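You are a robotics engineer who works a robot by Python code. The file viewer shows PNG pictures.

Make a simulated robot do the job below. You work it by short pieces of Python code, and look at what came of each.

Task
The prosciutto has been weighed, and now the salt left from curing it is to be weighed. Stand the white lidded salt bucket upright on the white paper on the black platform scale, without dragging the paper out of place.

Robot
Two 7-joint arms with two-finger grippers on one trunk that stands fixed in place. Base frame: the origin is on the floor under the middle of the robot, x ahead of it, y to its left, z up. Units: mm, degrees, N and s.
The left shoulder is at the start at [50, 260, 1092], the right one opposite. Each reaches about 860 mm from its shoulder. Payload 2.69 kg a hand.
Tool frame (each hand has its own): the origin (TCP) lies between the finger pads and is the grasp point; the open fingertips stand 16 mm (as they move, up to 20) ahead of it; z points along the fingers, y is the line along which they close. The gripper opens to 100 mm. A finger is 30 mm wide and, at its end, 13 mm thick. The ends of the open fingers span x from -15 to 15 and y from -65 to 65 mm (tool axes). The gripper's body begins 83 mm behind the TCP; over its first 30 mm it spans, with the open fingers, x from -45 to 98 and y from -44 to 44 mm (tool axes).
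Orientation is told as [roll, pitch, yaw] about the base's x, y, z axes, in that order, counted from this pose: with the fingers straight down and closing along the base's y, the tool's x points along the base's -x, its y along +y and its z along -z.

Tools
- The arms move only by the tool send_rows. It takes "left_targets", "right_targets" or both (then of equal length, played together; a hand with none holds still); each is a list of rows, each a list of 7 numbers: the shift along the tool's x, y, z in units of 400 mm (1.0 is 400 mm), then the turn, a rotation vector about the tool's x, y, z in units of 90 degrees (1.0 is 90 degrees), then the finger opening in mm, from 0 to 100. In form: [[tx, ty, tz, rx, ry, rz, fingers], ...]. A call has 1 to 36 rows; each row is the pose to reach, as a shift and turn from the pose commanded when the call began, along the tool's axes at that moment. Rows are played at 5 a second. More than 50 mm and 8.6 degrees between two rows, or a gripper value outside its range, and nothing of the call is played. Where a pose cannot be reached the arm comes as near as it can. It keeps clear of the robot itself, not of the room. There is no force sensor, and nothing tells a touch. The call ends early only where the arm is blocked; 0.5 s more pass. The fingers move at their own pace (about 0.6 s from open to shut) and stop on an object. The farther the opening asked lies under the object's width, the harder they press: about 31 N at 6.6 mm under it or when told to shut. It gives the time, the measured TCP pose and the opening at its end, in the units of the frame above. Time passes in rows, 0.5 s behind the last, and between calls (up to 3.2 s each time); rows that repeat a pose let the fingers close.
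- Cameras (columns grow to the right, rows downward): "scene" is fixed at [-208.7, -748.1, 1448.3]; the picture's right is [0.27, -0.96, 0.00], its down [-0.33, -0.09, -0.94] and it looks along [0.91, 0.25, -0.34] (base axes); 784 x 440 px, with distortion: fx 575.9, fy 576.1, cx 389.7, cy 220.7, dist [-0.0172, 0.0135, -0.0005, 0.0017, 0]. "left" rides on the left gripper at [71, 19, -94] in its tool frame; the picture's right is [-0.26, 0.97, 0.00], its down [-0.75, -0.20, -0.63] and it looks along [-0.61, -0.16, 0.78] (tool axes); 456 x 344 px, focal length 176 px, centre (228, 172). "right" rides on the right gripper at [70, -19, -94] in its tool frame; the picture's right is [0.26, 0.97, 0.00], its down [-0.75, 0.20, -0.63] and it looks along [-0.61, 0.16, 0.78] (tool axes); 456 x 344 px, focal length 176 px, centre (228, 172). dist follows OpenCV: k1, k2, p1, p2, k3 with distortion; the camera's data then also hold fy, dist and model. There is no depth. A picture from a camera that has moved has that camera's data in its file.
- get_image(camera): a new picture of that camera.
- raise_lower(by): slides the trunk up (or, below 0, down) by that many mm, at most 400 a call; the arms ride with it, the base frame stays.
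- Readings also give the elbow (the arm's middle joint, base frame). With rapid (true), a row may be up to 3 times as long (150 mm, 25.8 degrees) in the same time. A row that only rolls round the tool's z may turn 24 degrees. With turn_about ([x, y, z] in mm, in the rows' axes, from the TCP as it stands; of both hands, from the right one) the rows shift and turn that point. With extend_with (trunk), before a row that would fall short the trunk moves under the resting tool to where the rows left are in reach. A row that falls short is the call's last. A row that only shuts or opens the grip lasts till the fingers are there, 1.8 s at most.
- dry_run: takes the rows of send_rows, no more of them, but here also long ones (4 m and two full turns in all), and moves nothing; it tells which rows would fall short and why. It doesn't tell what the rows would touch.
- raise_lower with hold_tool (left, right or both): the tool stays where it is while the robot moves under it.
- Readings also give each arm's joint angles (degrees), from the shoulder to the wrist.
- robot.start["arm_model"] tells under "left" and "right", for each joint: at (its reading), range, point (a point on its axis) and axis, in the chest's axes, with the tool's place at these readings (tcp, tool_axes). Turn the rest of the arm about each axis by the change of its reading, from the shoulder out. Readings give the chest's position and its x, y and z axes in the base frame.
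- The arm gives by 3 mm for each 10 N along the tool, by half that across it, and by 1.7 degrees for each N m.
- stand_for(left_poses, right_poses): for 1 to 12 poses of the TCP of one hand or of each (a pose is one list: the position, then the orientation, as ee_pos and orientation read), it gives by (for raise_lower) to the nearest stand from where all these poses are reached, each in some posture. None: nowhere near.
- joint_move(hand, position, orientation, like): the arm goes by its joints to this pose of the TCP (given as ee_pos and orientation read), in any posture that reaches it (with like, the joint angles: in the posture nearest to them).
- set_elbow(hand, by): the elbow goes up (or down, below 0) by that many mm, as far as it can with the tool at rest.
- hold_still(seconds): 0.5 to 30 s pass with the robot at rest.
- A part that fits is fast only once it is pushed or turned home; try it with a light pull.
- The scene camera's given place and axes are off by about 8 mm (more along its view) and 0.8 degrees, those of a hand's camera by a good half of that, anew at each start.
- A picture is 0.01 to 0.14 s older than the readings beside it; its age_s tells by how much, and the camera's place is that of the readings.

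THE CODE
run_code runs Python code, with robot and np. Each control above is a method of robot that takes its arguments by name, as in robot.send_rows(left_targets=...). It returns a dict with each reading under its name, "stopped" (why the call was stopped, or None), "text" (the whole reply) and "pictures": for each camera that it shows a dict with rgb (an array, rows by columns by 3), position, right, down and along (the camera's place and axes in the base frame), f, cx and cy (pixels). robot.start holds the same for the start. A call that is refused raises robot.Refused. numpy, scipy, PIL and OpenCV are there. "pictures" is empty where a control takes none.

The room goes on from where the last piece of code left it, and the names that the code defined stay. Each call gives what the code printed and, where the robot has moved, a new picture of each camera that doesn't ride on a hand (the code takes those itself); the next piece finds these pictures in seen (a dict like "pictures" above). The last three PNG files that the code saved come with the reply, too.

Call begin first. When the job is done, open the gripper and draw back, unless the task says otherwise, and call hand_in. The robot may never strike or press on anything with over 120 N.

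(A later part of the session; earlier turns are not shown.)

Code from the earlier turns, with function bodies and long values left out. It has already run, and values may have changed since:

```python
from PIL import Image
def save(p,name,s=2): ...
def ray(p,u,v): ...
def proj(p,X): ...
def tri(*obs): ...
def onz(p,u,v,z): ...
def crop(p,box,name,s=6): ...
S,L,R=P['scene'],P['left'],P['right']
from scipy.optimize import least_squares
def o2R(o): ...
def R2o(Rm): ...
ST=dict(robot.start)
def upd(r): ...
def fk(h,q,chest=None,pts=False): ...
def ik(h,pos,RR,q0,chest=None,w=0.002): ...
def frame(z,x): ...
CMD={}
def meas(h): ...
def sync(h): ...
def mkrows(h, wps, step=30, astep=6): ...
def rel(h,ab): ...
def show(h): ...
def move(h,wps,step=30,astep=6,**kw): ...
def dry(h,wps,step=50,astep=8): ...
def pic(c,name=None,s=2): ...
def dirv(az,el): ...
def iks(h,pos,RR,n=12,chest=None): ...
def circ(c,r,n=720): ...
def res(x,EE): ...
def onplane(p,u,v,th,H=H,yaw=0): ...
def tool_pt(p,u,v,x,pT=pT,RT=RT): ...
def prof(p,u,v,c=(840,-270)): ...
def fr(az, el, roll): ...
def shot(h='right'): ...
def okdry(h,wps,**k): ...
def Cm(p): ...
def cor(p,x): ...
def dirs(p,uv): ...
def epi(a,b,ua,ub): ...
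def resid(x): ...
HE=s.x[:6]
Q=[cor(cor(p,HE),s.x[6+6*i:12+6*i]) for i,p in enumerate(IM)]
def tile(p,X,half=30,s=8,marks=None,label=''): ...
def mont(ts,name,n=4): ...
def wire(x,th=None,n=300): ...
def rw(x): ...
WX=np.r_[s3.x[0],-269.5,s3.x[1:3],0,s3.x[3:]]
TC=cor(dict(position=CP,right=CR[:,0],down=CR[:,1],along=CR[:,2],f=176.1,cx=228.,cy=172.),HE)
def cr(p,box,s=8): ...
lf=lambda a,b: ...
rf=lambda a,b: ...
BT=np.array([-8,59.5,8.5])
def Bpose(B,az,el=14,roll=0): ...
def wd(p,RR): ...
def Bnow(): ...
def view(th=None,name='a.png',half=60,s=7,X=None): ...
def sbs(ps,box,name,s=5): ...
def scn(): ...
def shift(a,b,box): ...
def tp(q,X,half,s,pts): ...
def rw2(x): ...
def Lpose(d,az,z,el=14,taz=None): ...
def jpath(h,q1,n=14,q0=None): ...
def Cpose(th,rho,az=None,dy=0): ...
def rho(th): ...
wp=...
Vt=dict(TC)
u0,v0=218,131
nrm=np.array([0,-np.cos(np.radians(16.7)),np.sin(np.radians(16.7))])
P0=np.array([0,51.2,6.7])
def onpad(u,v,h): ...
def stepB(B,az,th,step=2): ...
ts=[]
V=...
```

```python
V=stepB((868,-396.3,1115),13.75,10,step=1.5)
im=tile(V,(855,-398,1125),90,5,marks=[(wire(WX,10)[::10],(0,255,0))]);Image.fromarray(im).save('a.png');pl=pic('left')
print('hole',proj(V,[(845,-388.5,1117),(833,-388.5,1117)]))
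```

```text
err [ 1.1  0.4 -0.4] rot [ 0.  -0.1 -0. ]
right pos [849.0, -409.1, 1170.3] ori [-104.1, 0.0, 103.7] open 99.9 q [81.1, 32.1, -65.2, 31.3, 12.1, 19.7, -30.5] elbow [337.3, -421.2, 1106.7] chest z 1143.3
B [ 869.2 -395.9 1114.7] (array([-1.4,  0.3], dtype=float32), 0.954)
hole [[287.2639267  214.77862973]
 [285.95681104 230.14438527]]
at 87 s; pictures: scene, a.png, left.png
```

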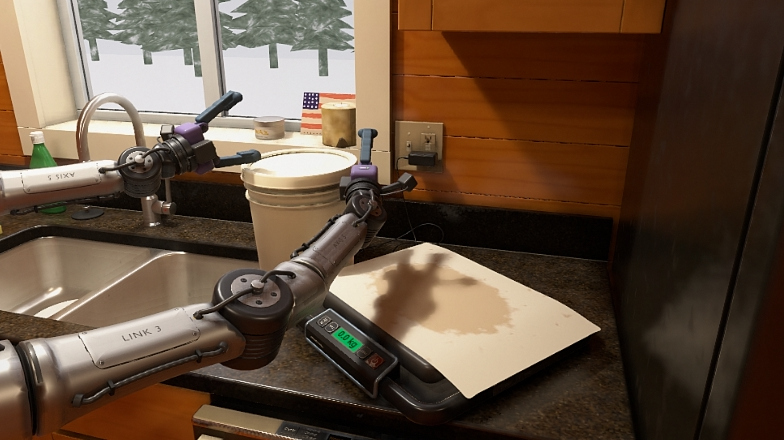

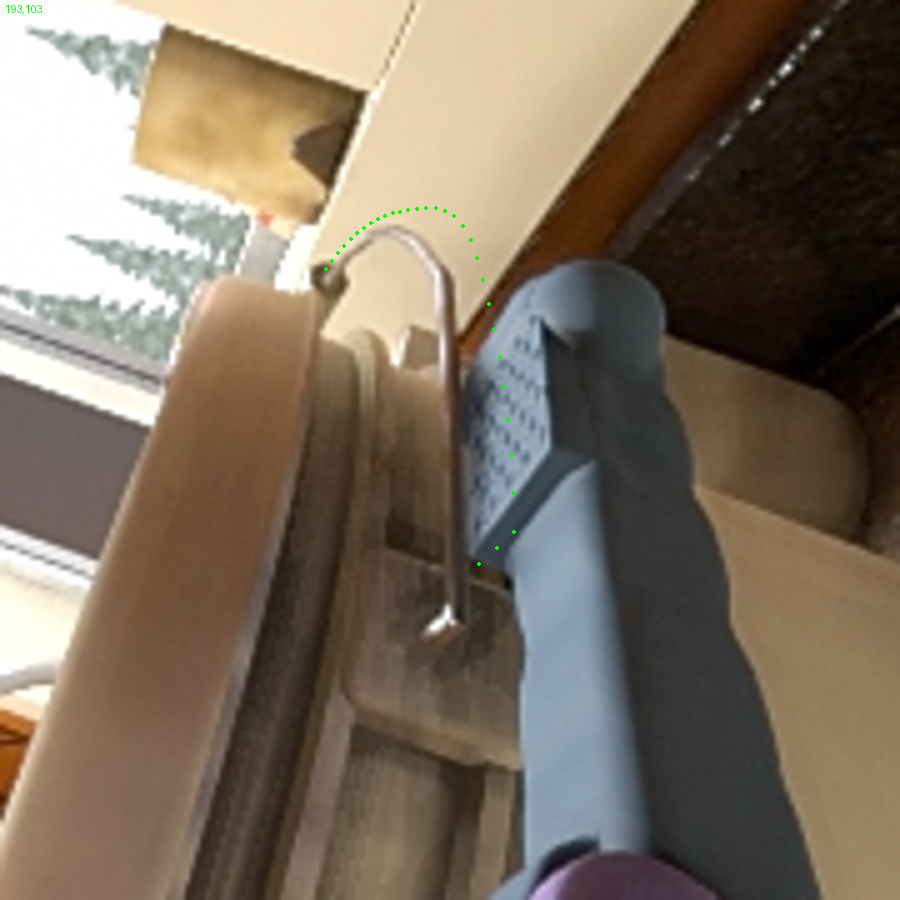

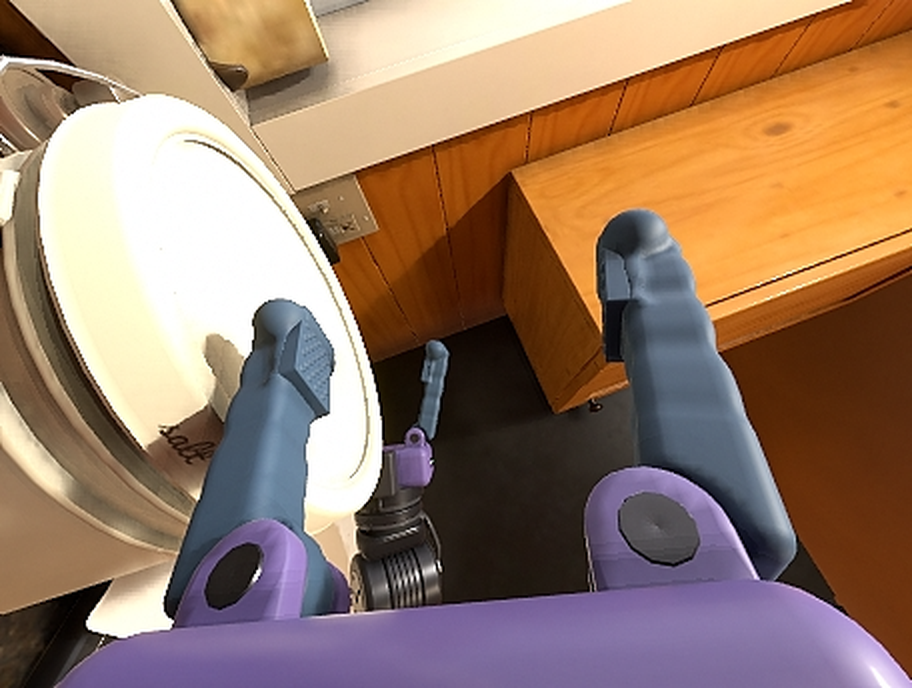

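```python
V=stepB((854,-395.5,1113.5),13.75,10,step=1.5)
im=tile(V,(840,-398,1125),90,5);Image.fromarray(im).save('a.png');pl=pic('left')
print('hole',proj(V,[(819,-386.5,1117),(819,-386.5,1120)]))
```

```text
err [-0.5 -0.1 -1.3] rot [ 0.  -0.1  0. ]
right pos [833.4, -408.8, 1167.9] ori [-104.1, 0.0, 103.8] open 99.9 q [77.9, 36.5, -62.3, 40.8, 12.9, 15.3, -32.5] elbow [322.7, -443.0, 1094.2] chest z 1143.3
B [ 853.6 -395.6 1112.3] (array([-2.94,  1.11], dtype=float32), 0.953)
hole [[283.80510114 228.66535874]
 [279.68530272 227.16027793]]
at 89 s; pictures: scene, a.png, left.png
```

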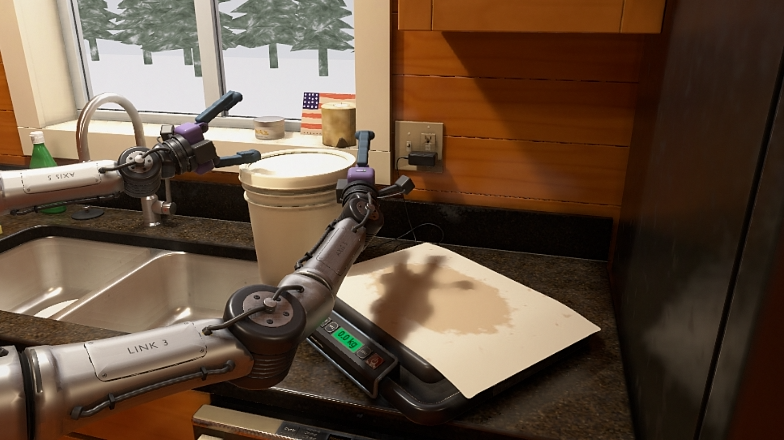

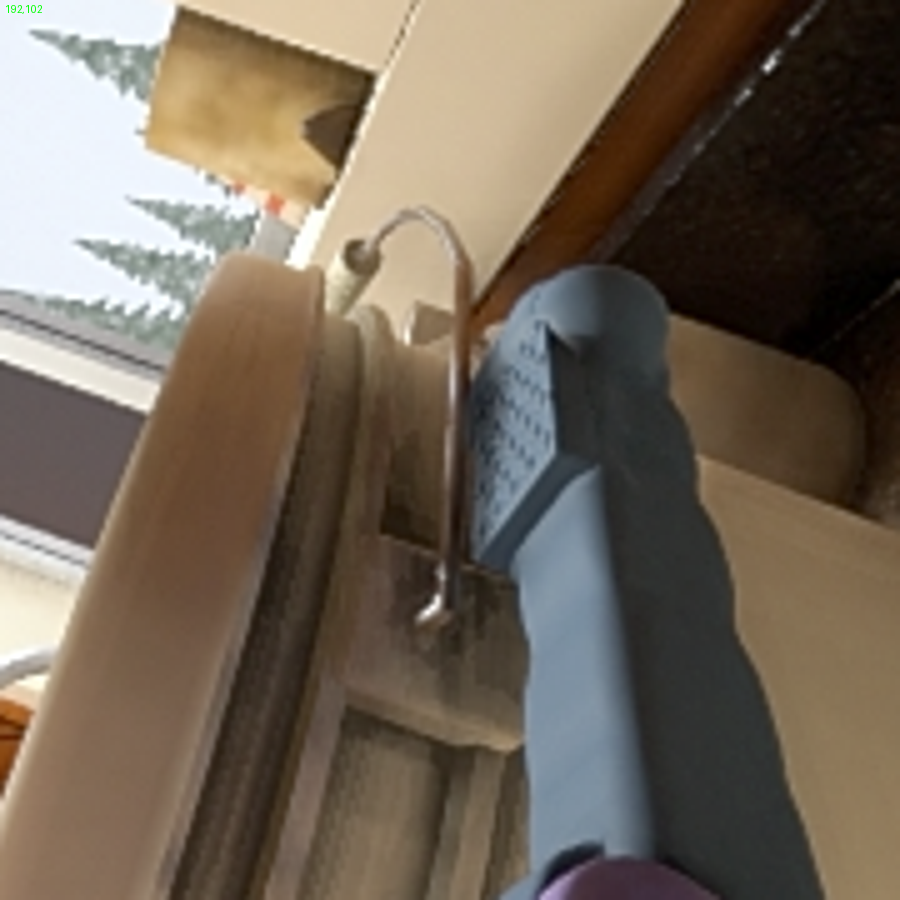

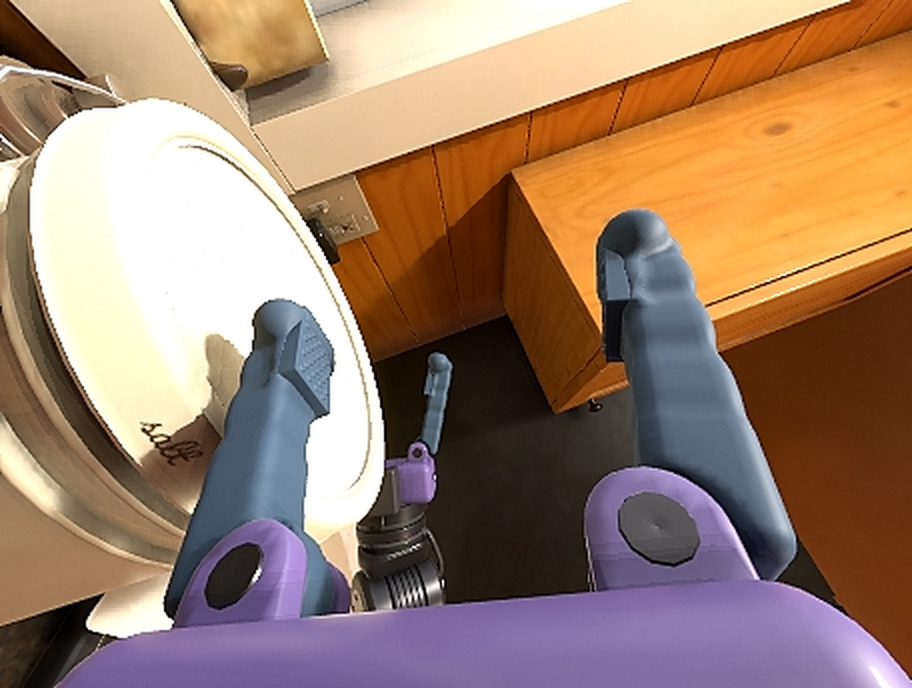

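```python
wp=[(*Bpose((855,-397.5,1105),13.75),None),(*Bpose((855,-399,1095),13.75),None),(*Bpose((852,-399,1070),13.75),None)]
if okdry('right',wp): r=move('right',wp,step=2)
VV=[cor(shot(),HE)]
for wp in ([(*Bpose((845,-425,1070),14),None),(*Bpose((865,-450,1110),0),None)],[((790,-505,1190),fr(5,-8,30),None)],[((720,-490,1170),fr(8,-15,80),None)],[((730,-470,1130),fr(25,5,20),None)]):
    if okdry('right',wp): r=move('right',wp,step=15);VV.append(cor(shot(),HE))
print(shift(S,scn(),(238,165,275,215)))
XC=(835,-395,1108)
mont([tile(q,XC,35,7,label=str(i)) for i,q in enumerate(VV)],'a.png',3)
```

```text
err [ 0.3  0.4 -0.4] rot [ 0.  -0.2  0. ]
right pos [832.2, -411.8, 1125.3] ori [-104.2, 0.0, 103.8] open 99.9 q [72.5, 35.3, -57.2, 39.1, 13.2, 18.6, -37.3] elbow [320.0, -435.6, 1067.0] chest z 1143.3
err [-0.5 -1.  -0.6] rot [-0.1 -0.   0.1]
right pos [841.9, -459.0, 1165.1] ori [-104.0, 0.1, 90.1] open 99.9 q [72.6, 32.4, -42.8, 38.9, 10.9, 5.2, -49.3] elbow [328.0, -425.2, 1069.0] chest z 1143.3
err [-0.5  0.2  0.4] rot [ 0.1 -0.2  0.1]
right pos [789.5, -504.8, 1190.4] ori [-81.0, 29.6, 99.6] open 99.9 q [117.2, 45.6, -134.7, 51.2, 17.1, 8.7, -18.1] elbow [272.2, -486.9, 1243.0] chest z 1143.3
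err [-0.4  1.2  0.9] rot [ 0.1 -0.1 -0.1]
right pos [719.6, -488.8, 1170.9] ori [-33.4, 72.1, 153.2] open 99.9 q [134.0, 54.3, -147.9, 73.5, -19.0, 5.9, -32.8] elbow [207.9, -520.8, 1269.7] chest z 1143.3
err [-1.6  0.9 -1.4] rot [-0.  -0.2 -0.2]
right pos [728.4, -469.1, 1128.6] ori [-95.5, 20.0, 112.9] open 99.9 q [85.0, 61.5, -87.9, 62.4, 18.1, 25.3, -38.8] elbow [225.4, -539.7, 1128.9] chest z 1140.9
(array([-0.07,  1.24], dtype=float32), 0.953)
at 102 s; pictures: scene, a.png
```

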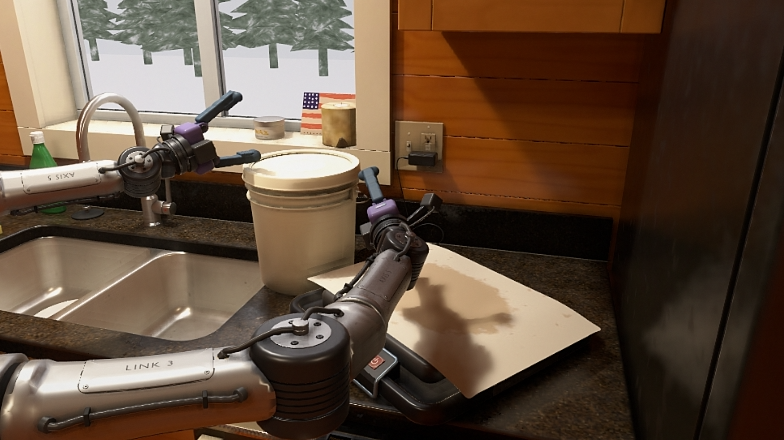

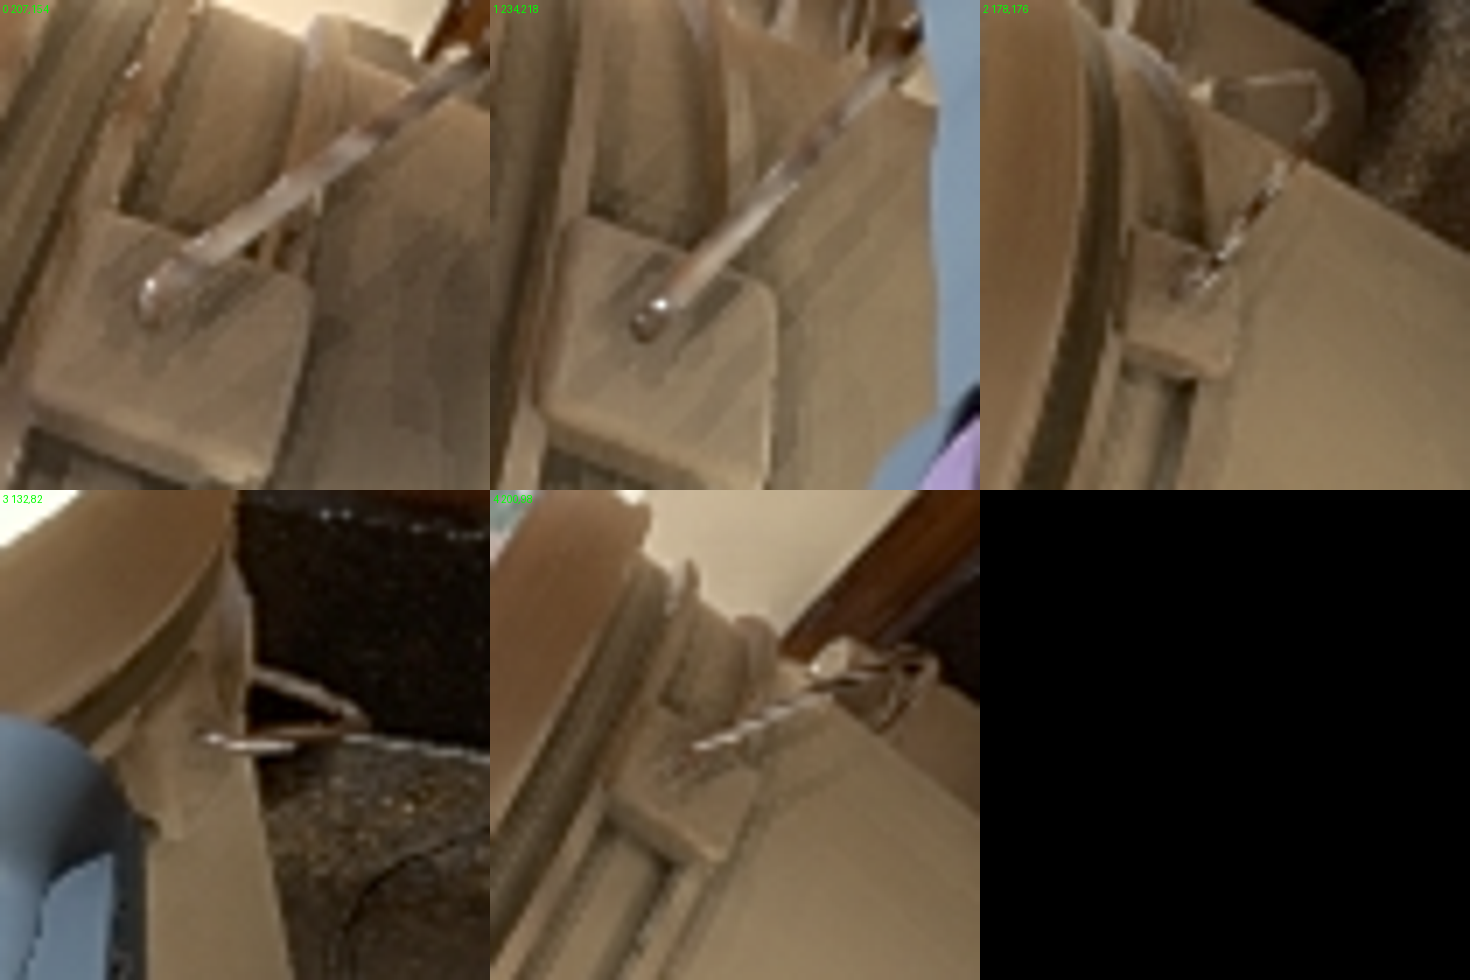

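```python
PK2=[[(147,315),(165,280),(240,222),(350,150),(460,72)],
[(152,328),(178,300),(240,235),(320,152),(400,70)],
[(197,290),(222,280),(270,220),(320,155),(347,110),(335,77),(270,83),(235,90)],
[(192,243),(240,255),(300,250),(365,232),(320,205),(255,185)],
[(185,275),(215,255),(280,222),(350,190),(430,163),(445,175),(400,232)]]
OB2=[tp(q,XC,35,7,l) for q,l in zip(VV,PK2)]
hole=tri(*[(q,*o[0]) for q,o in zip(VV,OB2)]);print(hole)
def rw2(x):
    w=WX.copy();w[0],w[1],w[2],w[3],w[4]=x[0],x[1],x[2],x[3],x[4]-100;W=wire(w,n=1500);out=[]
    for q,l in zip(VV,OB2):
        uv=proj(q,W)
        for p in l[1:]: out.append(np.linalg.norm(uv-p,axis=1).min())
        out+=list(proj(q,np.array(w[:3])-117.8*dirv(w[4]+90,0)+[0,0,0.8])[0]-l[0])
    return np.array(out)
s4=least_squares(rw2,np.array([836,-273,1115.5,-31.6,92.]),diff_step=3e-4,loss='soft_l1');print(s4.x.round(1),s4.fun.round(1))
WX[:5]=s4.x;WX[4]-=100
print(wire(WX)[20::20][:7].round(1))
mont([tile(q,(836,-330,1140),110,2,marks=[(wire(WX)[::10],(0,255,0)),(circ((WX[0],WX[1],1163),116,100),(255,0,0))],label=str(i)) for i,q in enumerate(VV)],'a.png',3)
print('paper',tri((Q[1],183,200.5),(Q[2],230,255),(Q[7],160,260)),tri((Q[1],257.5,162),(Q[2],296.5,148.5),(Q[4],346,141)))
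```

```text
(array([ 825.1, -389.8, 1116.2]), [1.2, 0.7, 0.4, 0.7, 0.7])
[ 837.  -271.9 1115.4  -32.2   94.6] [ 0.4  0.3  0.8  0.4 -1.   0.7  1.   0.8  0.4  0.1  0.7 -0.9  0.5  0.3
  0.2  0.2  0.4  0.1  1.2 -0.6 -0.6  0.7  0.4  0.1  0.1  0.5  0.  -1.
  0.1  0.1  0.1  0.3  0.5  0.2  0.4  0. ]
[[ 825.  -398.2 1115.4]
 [ 834.4 -401.  1109.4]
 [ 844.1 -402.8 1103.2]
 [ 854.1 -403.3 1096.9]
 [ 864.3 -403.  1090.6]
 [ 874.6 -401.6 1084.2]
 [ 884.6 -397.7 1078.2]]
paper (array([ 719.1, -322. ,  962. ]), [1.0, 3.2, 3.6]) (array([ 959.8, -508.3,  962.5]), [0.3, 0.6, 0.8])
at 102 s; pictures: a.png
```

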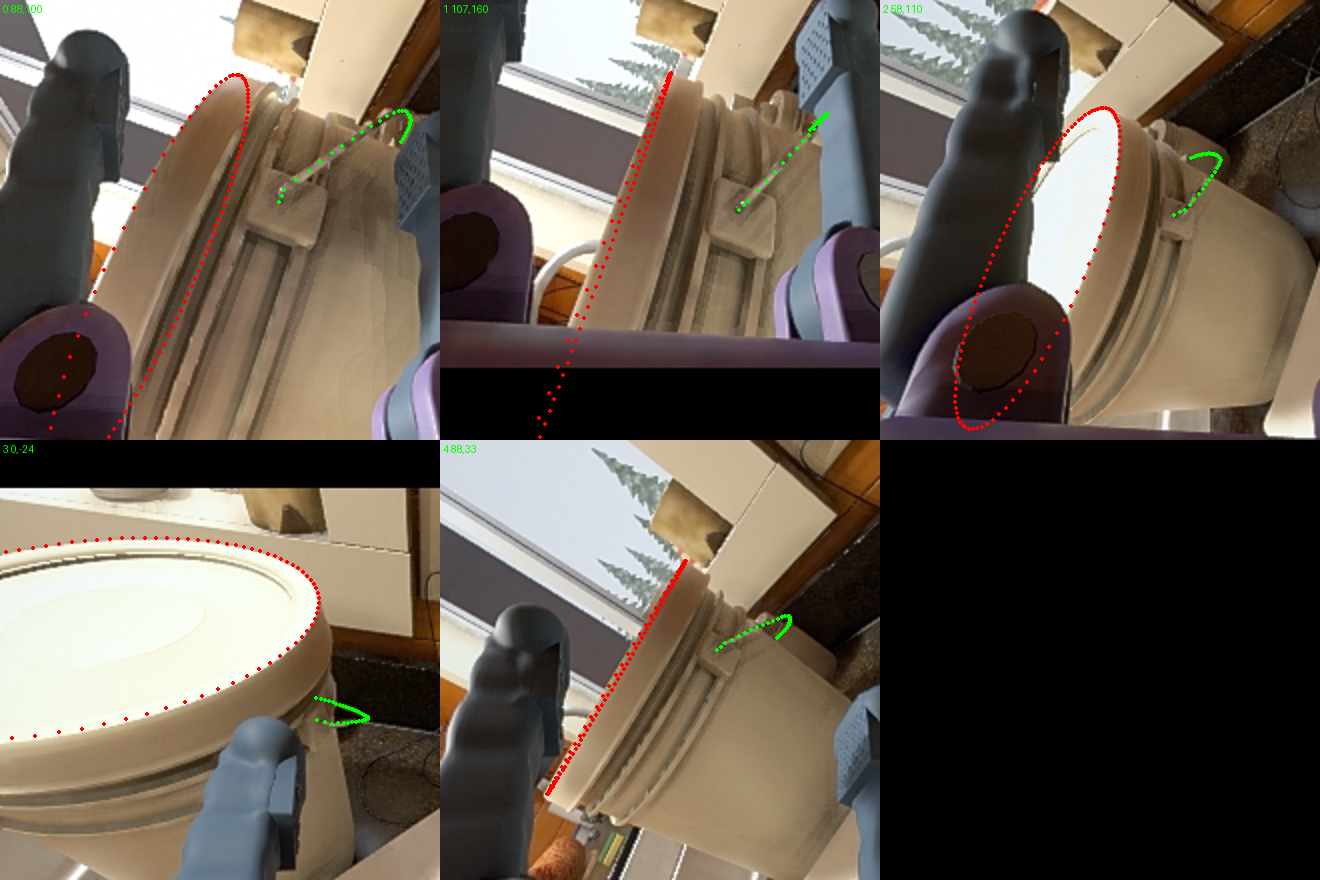

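```python
CT=np.array([-11,45,-5.])
def Cpose(th,rho,az=None,dl=0,azmax=25):
    C=np.array([WX[0],WX[1],1116.])+rho*dirv(WX[4],th)-(np.interp(rho,[0,25,45,60],[128,129.5,128.5,125.5])+dl)*dirv(WX[4]+90,0)
    for a in ([az] if az else np.arange(azmax,10,-0.25)):
        RR=fr(a,14,0);p=C-RR@CT
        if wd(p,RR)<=646: break
    return p,RR,a
def rho(th): return np.interp(th,[0,30,90,110],[27,30,44,46])
for th in range(-30,111,10):
    p,RR,a=Cpose(th,rho(th));B=p+RR@BT;print(th,a,B.round(1),round(np.hypot(B[0]-WX[0],B[1]-WX[1])-7.5-116.5,1))
```

```text
-30 18.0 [ 864.8 -400.7 1091.7] 7.7
-20 17.25 [ 866.8 -401.1 1096. ] 8.5
-10 17.0 [ 868.  -401.3 1100.5] 9.0
0 16.75 [ 868.4 -401.4 1105.2] 9.2
10 16.75 [ 869.  -401.4 1110.1] 9.4
20 17.0 [ 868.7 -401.3 1115.1] 9.1
30 17.5 [ 867.4 -400.9 1120.2] 8.5
40 18.0 [ 866.2 -400.6 1126. ] 7.9
50 19.25 [ 863.7 -399.8 1131.8] 6.6
60 20.75 [ 859.8 -398.9 1137.2] 5.0
70 22.5 [ 854.7 -397.8 1142.2] 3.1
80 24.75 [ 848.4 -396.5 1146.2] 1.1
90 25.0 [ 841.2 -395.6 1149.2] -0.3
100 25.0 [ 833.4 -394.8 1149.5] -1.1
110 25.0 [ 825.5 -393.9 1148.4] -1.5
at 102 s; pictures: none, as the robot has not moved
```

```python
def dl(th): return np.interp(th,[0,50,90],[-0.5,0,3])
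def CP_(th): return (*Cpose(th,rho(th),dl=dl(th))[:2],None)
wp=[(*Bpose((800,-445,1072),18),None),(*Bpose((852,-424,1070),18),None),(*Bpose((862,-408,1070),17.5),None)]
if okdry('right',wp): r=move('right',wp,step=12,astep=4)
wp=[(*Bpose((864,-400,1073),17.5),None)]
if okdry('right',wp): r=move('right',wp,step=3)
V=cor(shot(),HE);ts=[tile(V,(845,-398,1125),80,5,marks=[(wire(WX,-32)[::10],(0,255,0))])];print(Bnow())
sref=scn()
def upto(ths,step=2):
    wp=[CP_(t) for t in ths]
    if okdry('right',wp): move('right',wp,step=step,astep=1)
    V=cor(shot(),HE);print('B',Bnow(),shift(sref,scn(),(238,168,275,215)))
    return V
V=upto([-30,-20,-10,0,10]);ts.append(tile(V,(845,-398,1125),80,5,marks=[(wire(WX,10)[::10],(0,255,0))]))
V=upto([20,25]);ts.append(tile(V,(845,-398,1135),80,5,marks=[(wire(WX,25)[::10],(0,255,0))]))
mont(ts,'a.png',3);pl=pic('left')
```

```text
err [ 0.1  0.4 -0.5] rot [0.1 0.3 0.2]
right pos [842.9, -422.0, 1125.2] ori [-103.8, -0.2, 107.7] open 99.9 q [81.9, 30.1, -80.0, 20.6, 26.4, 32.9, -31.9] elbow [342.4, -411.2, 1101.4] chest z 1140.9
err [ 0.1  0.7 -1.5] rot [0.  0.2 0.2]
right pos [844.9, -413.7, 1127.2] ori [-103.8, -0.1, 107.7] open 99.9 q [81.9, 30.4, -79.4, 22.5, 26.5, 31.2, -32.8] elbow [340.7, -409.0, 1103.6] chest z 1140.9
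[ 863.8 -399.2 1071.5]
err [ 0.5 -0.  -1.2] rot [-0.1  0.1 -0.3]
right pos [850.2, -415.2, 1164.5] ori [-103.9, 0.1, 106.5] open 99.9 q [85.7, 29.9, -81.1, 22.0, 24.3, 28.5, -29.2] elbow [345.6, -406.5, 1124.5] chest z 1140.9
B [ 869.6 -401.2 1108.8] (array([ 0.28, -0.  ], dtype=float32), 0.994)
err [ 1.7  1.2 -1. ] rot [-0.1  0.2 -0.2]
right pos [850.6, -414.0, 1172.3] ori [-103.8, 0.0, 107.0] open 99.9 q [86.5, 30.3, -81.9, 22.5, 23.7, 28.6, -27.8] elbow [344.1, -411.3, 1125.5] chest z 1140.9
B [ 869.7 -399.8 1116.5] (array([-0.46, -0.1 ], dtype=float32), 0.994)
at 113 s; pictures: scene, left.png
```

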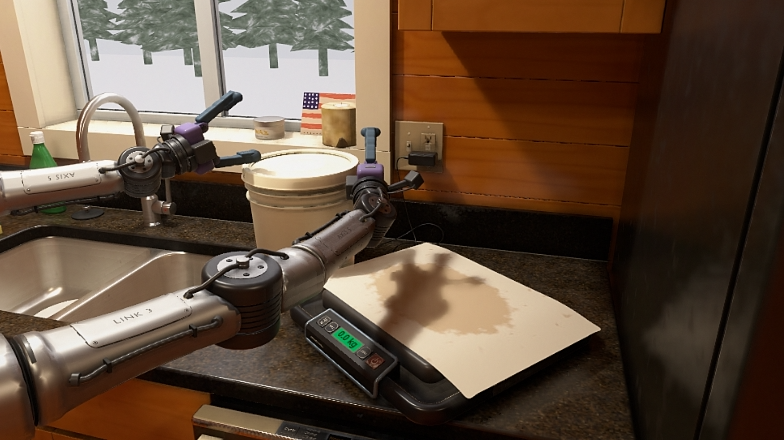

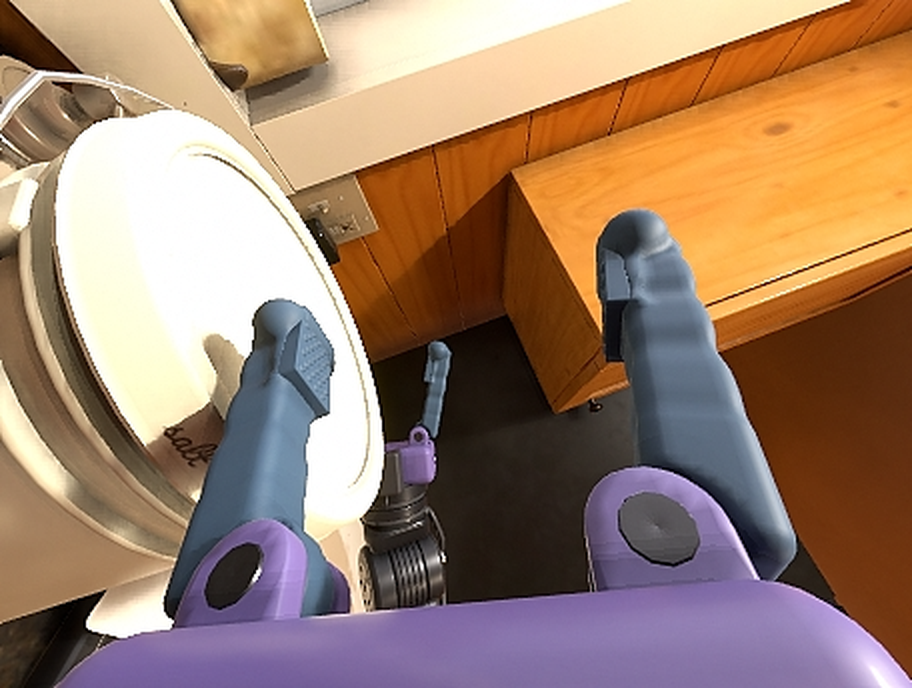

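```python
mont(ts,'b.png',3)
print(len(ts),ts[0].shape)
Image.fromarray(np.hstack(ts[1:3])).save('c.png')
```

```text
3 (800, 800, 3)
at 113 s; pictures: c.png
```

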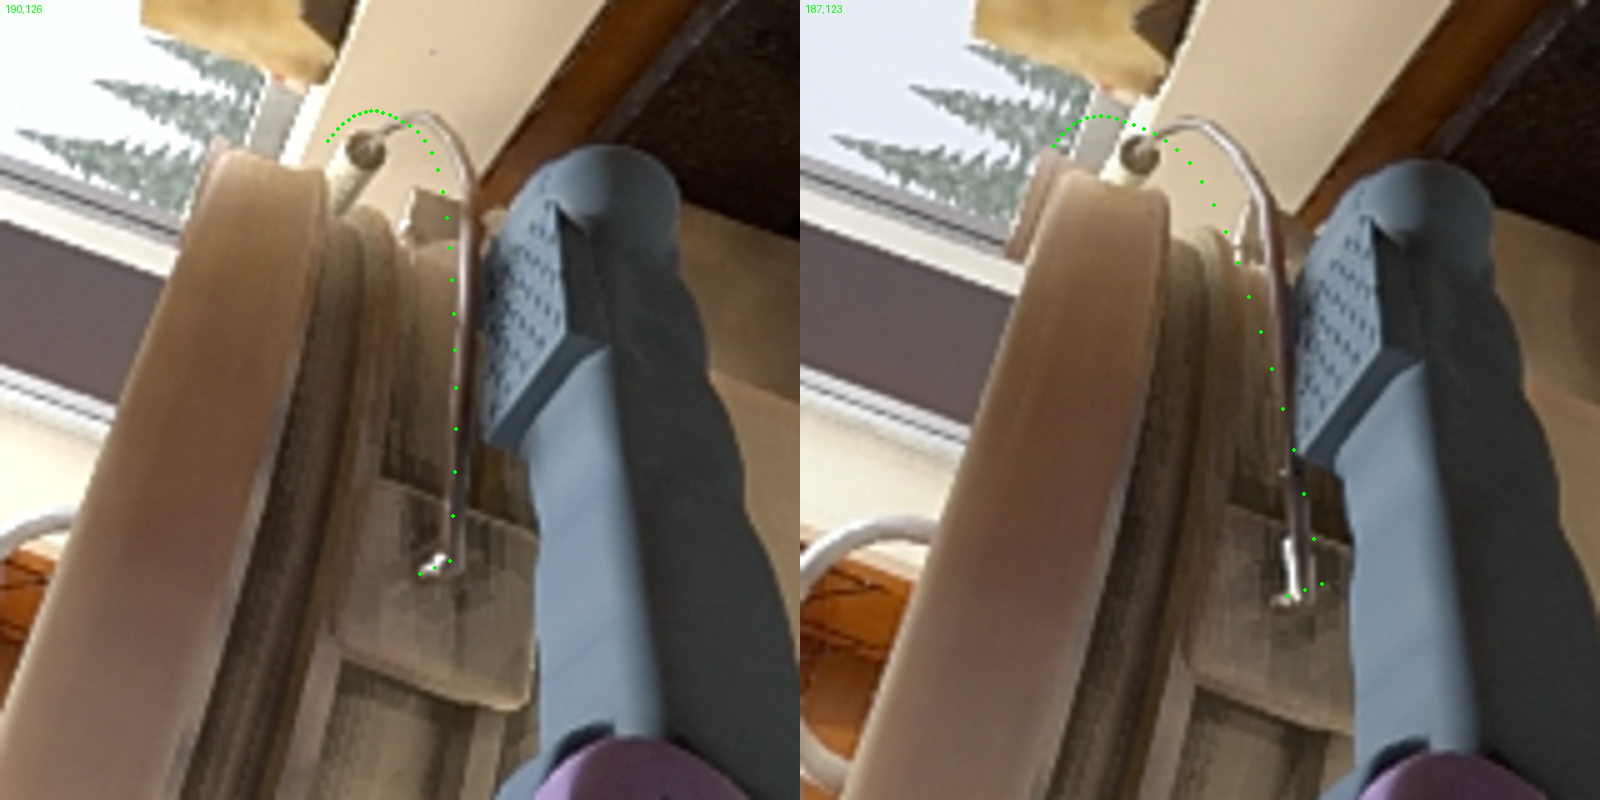

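```python
def lean(): return shift(sref,scn(),(238,168,275,215))[0]
def stp(B,az,step=1.5,el=14):
    wp=[(*Bpose(B,az,el),None)]
    if okdry('right',wp):
        ab=mkrows('right',wp,step,1)
        r=upd(robot.send_rows(right_targets=rel('right',ab)));CMD['right']=ab[-1][:2]
        if r['stopped']: print(r['text'])
    V=cor(shot(),HE);print('B',Bnow(),'lean',lean(),'q4',ST['right_joint angles'][3]);return V
ts=[]
for B,az in (((868,-403,1117.5),17.5),((868,-405,1118),17.5)):
    V=stp(B,az);ts.append(tile(V,(845,-398,1135),80,5,marks=[(wire(WX,20)[::10],(0,255,0))]))
Image.fromarray(np.hstack(ts)).save('c.png')
```

```text
B [ 867.6 -402.4 1117.5] lean [0.11 0.08] q4 20.9
B [ 867.2 -404.4 1116.9] lean [0.12 0.08] q4 19.2
at 114 s; pictures: scene, c.png
```

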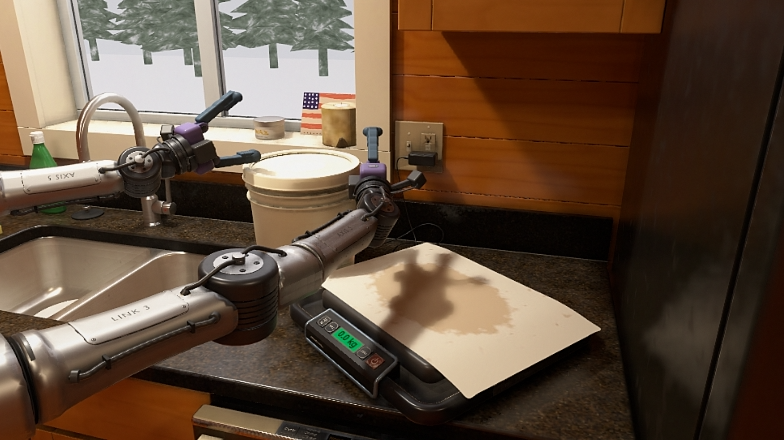

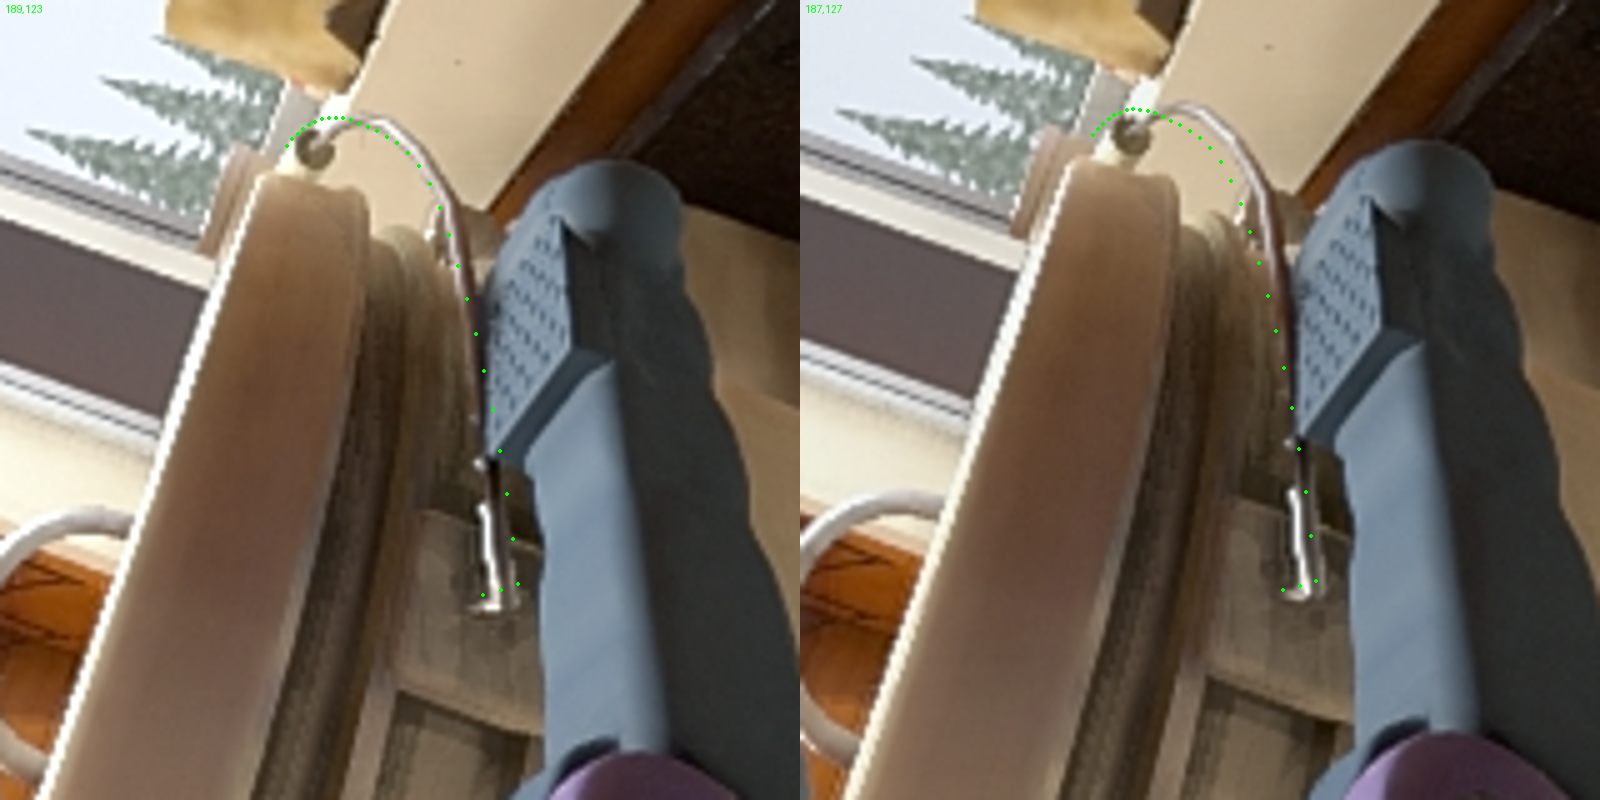

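```python
def dl(th): return np.interp(th,[0,50,90],[2,2,3.5])
def stq(th,ddl=0):
    p,RR,a=Cpose(th,rho(th),dl=dl(th)+ddl)
    return stp(p+RR@BT,a)
ts=[]
for th in (32,40,48):
    V=stq(th);ts.append(tile(V,(845,-390,1150),90,3,marks=[(wire(WX,th)[::10],(0,255,0))]))
    if lean()[0]<-1: break
Image.fromarray(np.hstack(ts)).save('c.png');pl=pic('left')
```

```text
B [ 866.1 -403.8 1121.1] lean [-0.38  0.09] q4 23.1
B [ 864.3 -402.5 1127.4] lean [-0.84 -0.05] q4 22.1
B [ 863.2 -403.3 1130.1] lean [-0.81  0.03] q4 22.8
at 117 s; pictures: scene, c.png, left.png
```

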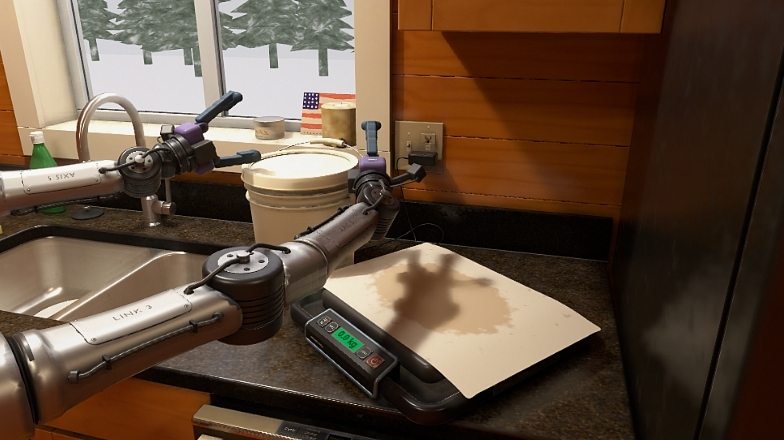

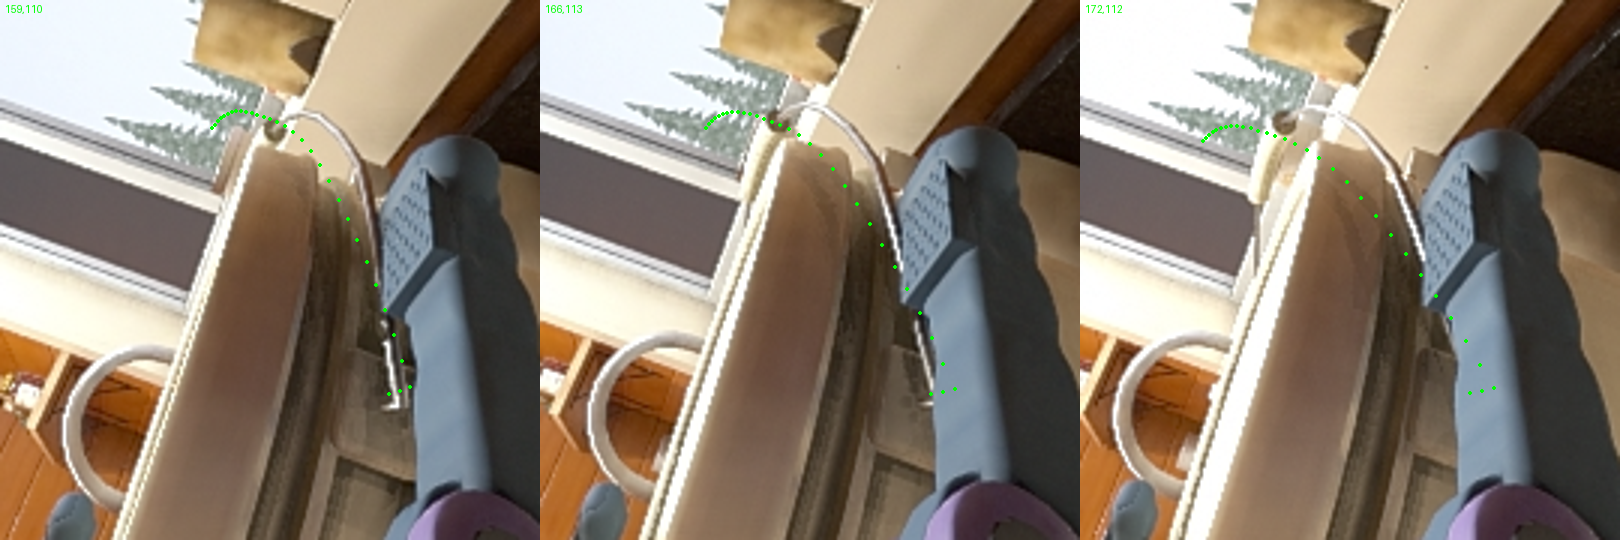

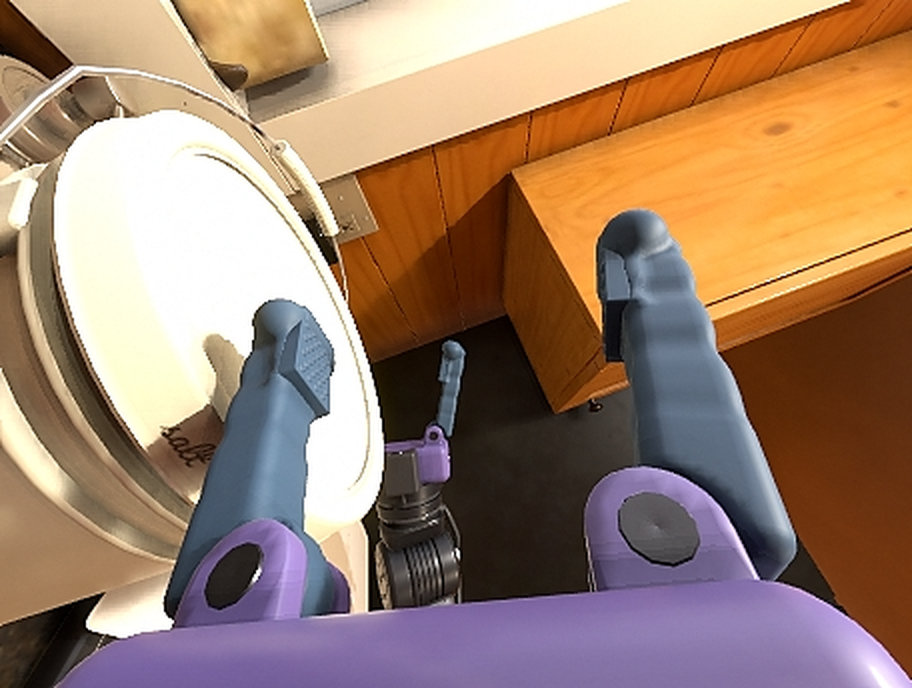

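```python
sc=scn();crop(sc,(270,110,390,200),'a.png',8)
pl=shot('left')
g1=tri((V,172+(1285-1080)/3,112+123/3),(pl,333/2,232/2));g2=tri((V,172+(1257-1080)/3,112+198/3),(pl,281/2,143/2));print(g1,g2)
G=(g1[0]+g2[0])/2;d=G-np.array([WX[0],WX[1],1116]);print(G,d@dirv(WX[4],0),d[2],np.degrees(np.arctan2(d[2],d@dirv(WX[4],0))),np.linalg.norm(d))
Image.fromarray(tile(V,(850,-395,1145),70,7,marks=[(wire(WX,30)[::10],(0,255,0))])).save('c.png')
```

```text
(array([ 946.5, -319.6, 1179.9]), [0.1, 0.1]) (array([ 953.2, -236.9, 1181.6]), [0.7, 0.7])
[ 949.85 -278.25 1180.75] 112.92205973410613 64.75 29.830146792944095 130.24328050620773
at 117 s; pictures: a.png, c.png
```

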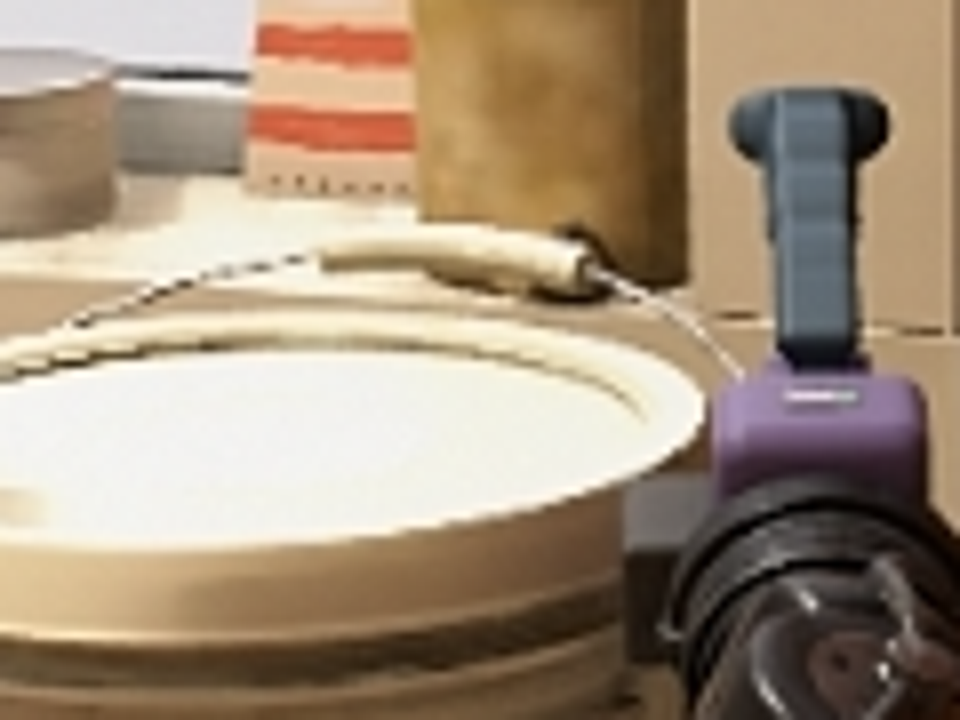

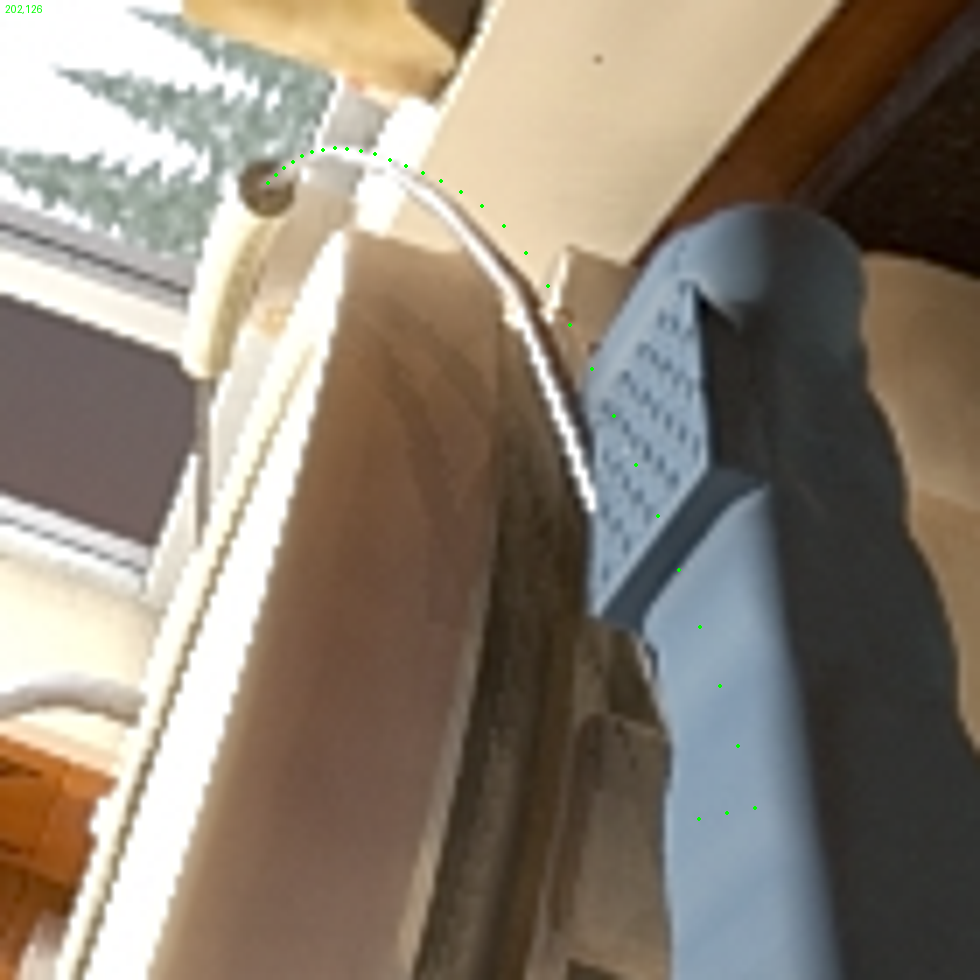

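```python
def Barc(ph,deep=1.0):
    rad=np.interp(ph,[17,90],[43.3,41.5])
    dx=rad*np.cos(np.radians(ph));B=np.array([822+dx,-403.3+(41.2-dx)*0.114+deep,1117.5+rad*np.sin(np.radians(ph))+0.7])
    for a in np.arange(25,10,-0.25):
        if wd(*Bpose(B,a))<=646: break
    return B,a
ts=[]
for ph in (24,32,41,52):
    V=stp(*Barc(ph));ts.append(tile(V,(845,-390,1160),95,3,marks=[(wire(WX,ph+13)[::10],(0,255,0))]))
    if lean()[0]<-2.5: break
mont(ts,'c.png',2);pl=pic('left')
```

```text
B [ 861.1 -402.4 1135.2] lean [-1.03  0.06] q4 21.9
B [ 858.  -401.6 1139.6] lean [-1.18  0.15] q4 22.2
B [ 854.9 -402.3 1145. ] lean [-1.13  0.24] q4 22.2
B [ 848.  -402.3 1150.1] lean [-1.63  0.43] q4 22.2
at 122 s; pictures: scene, c.png, left.png
```

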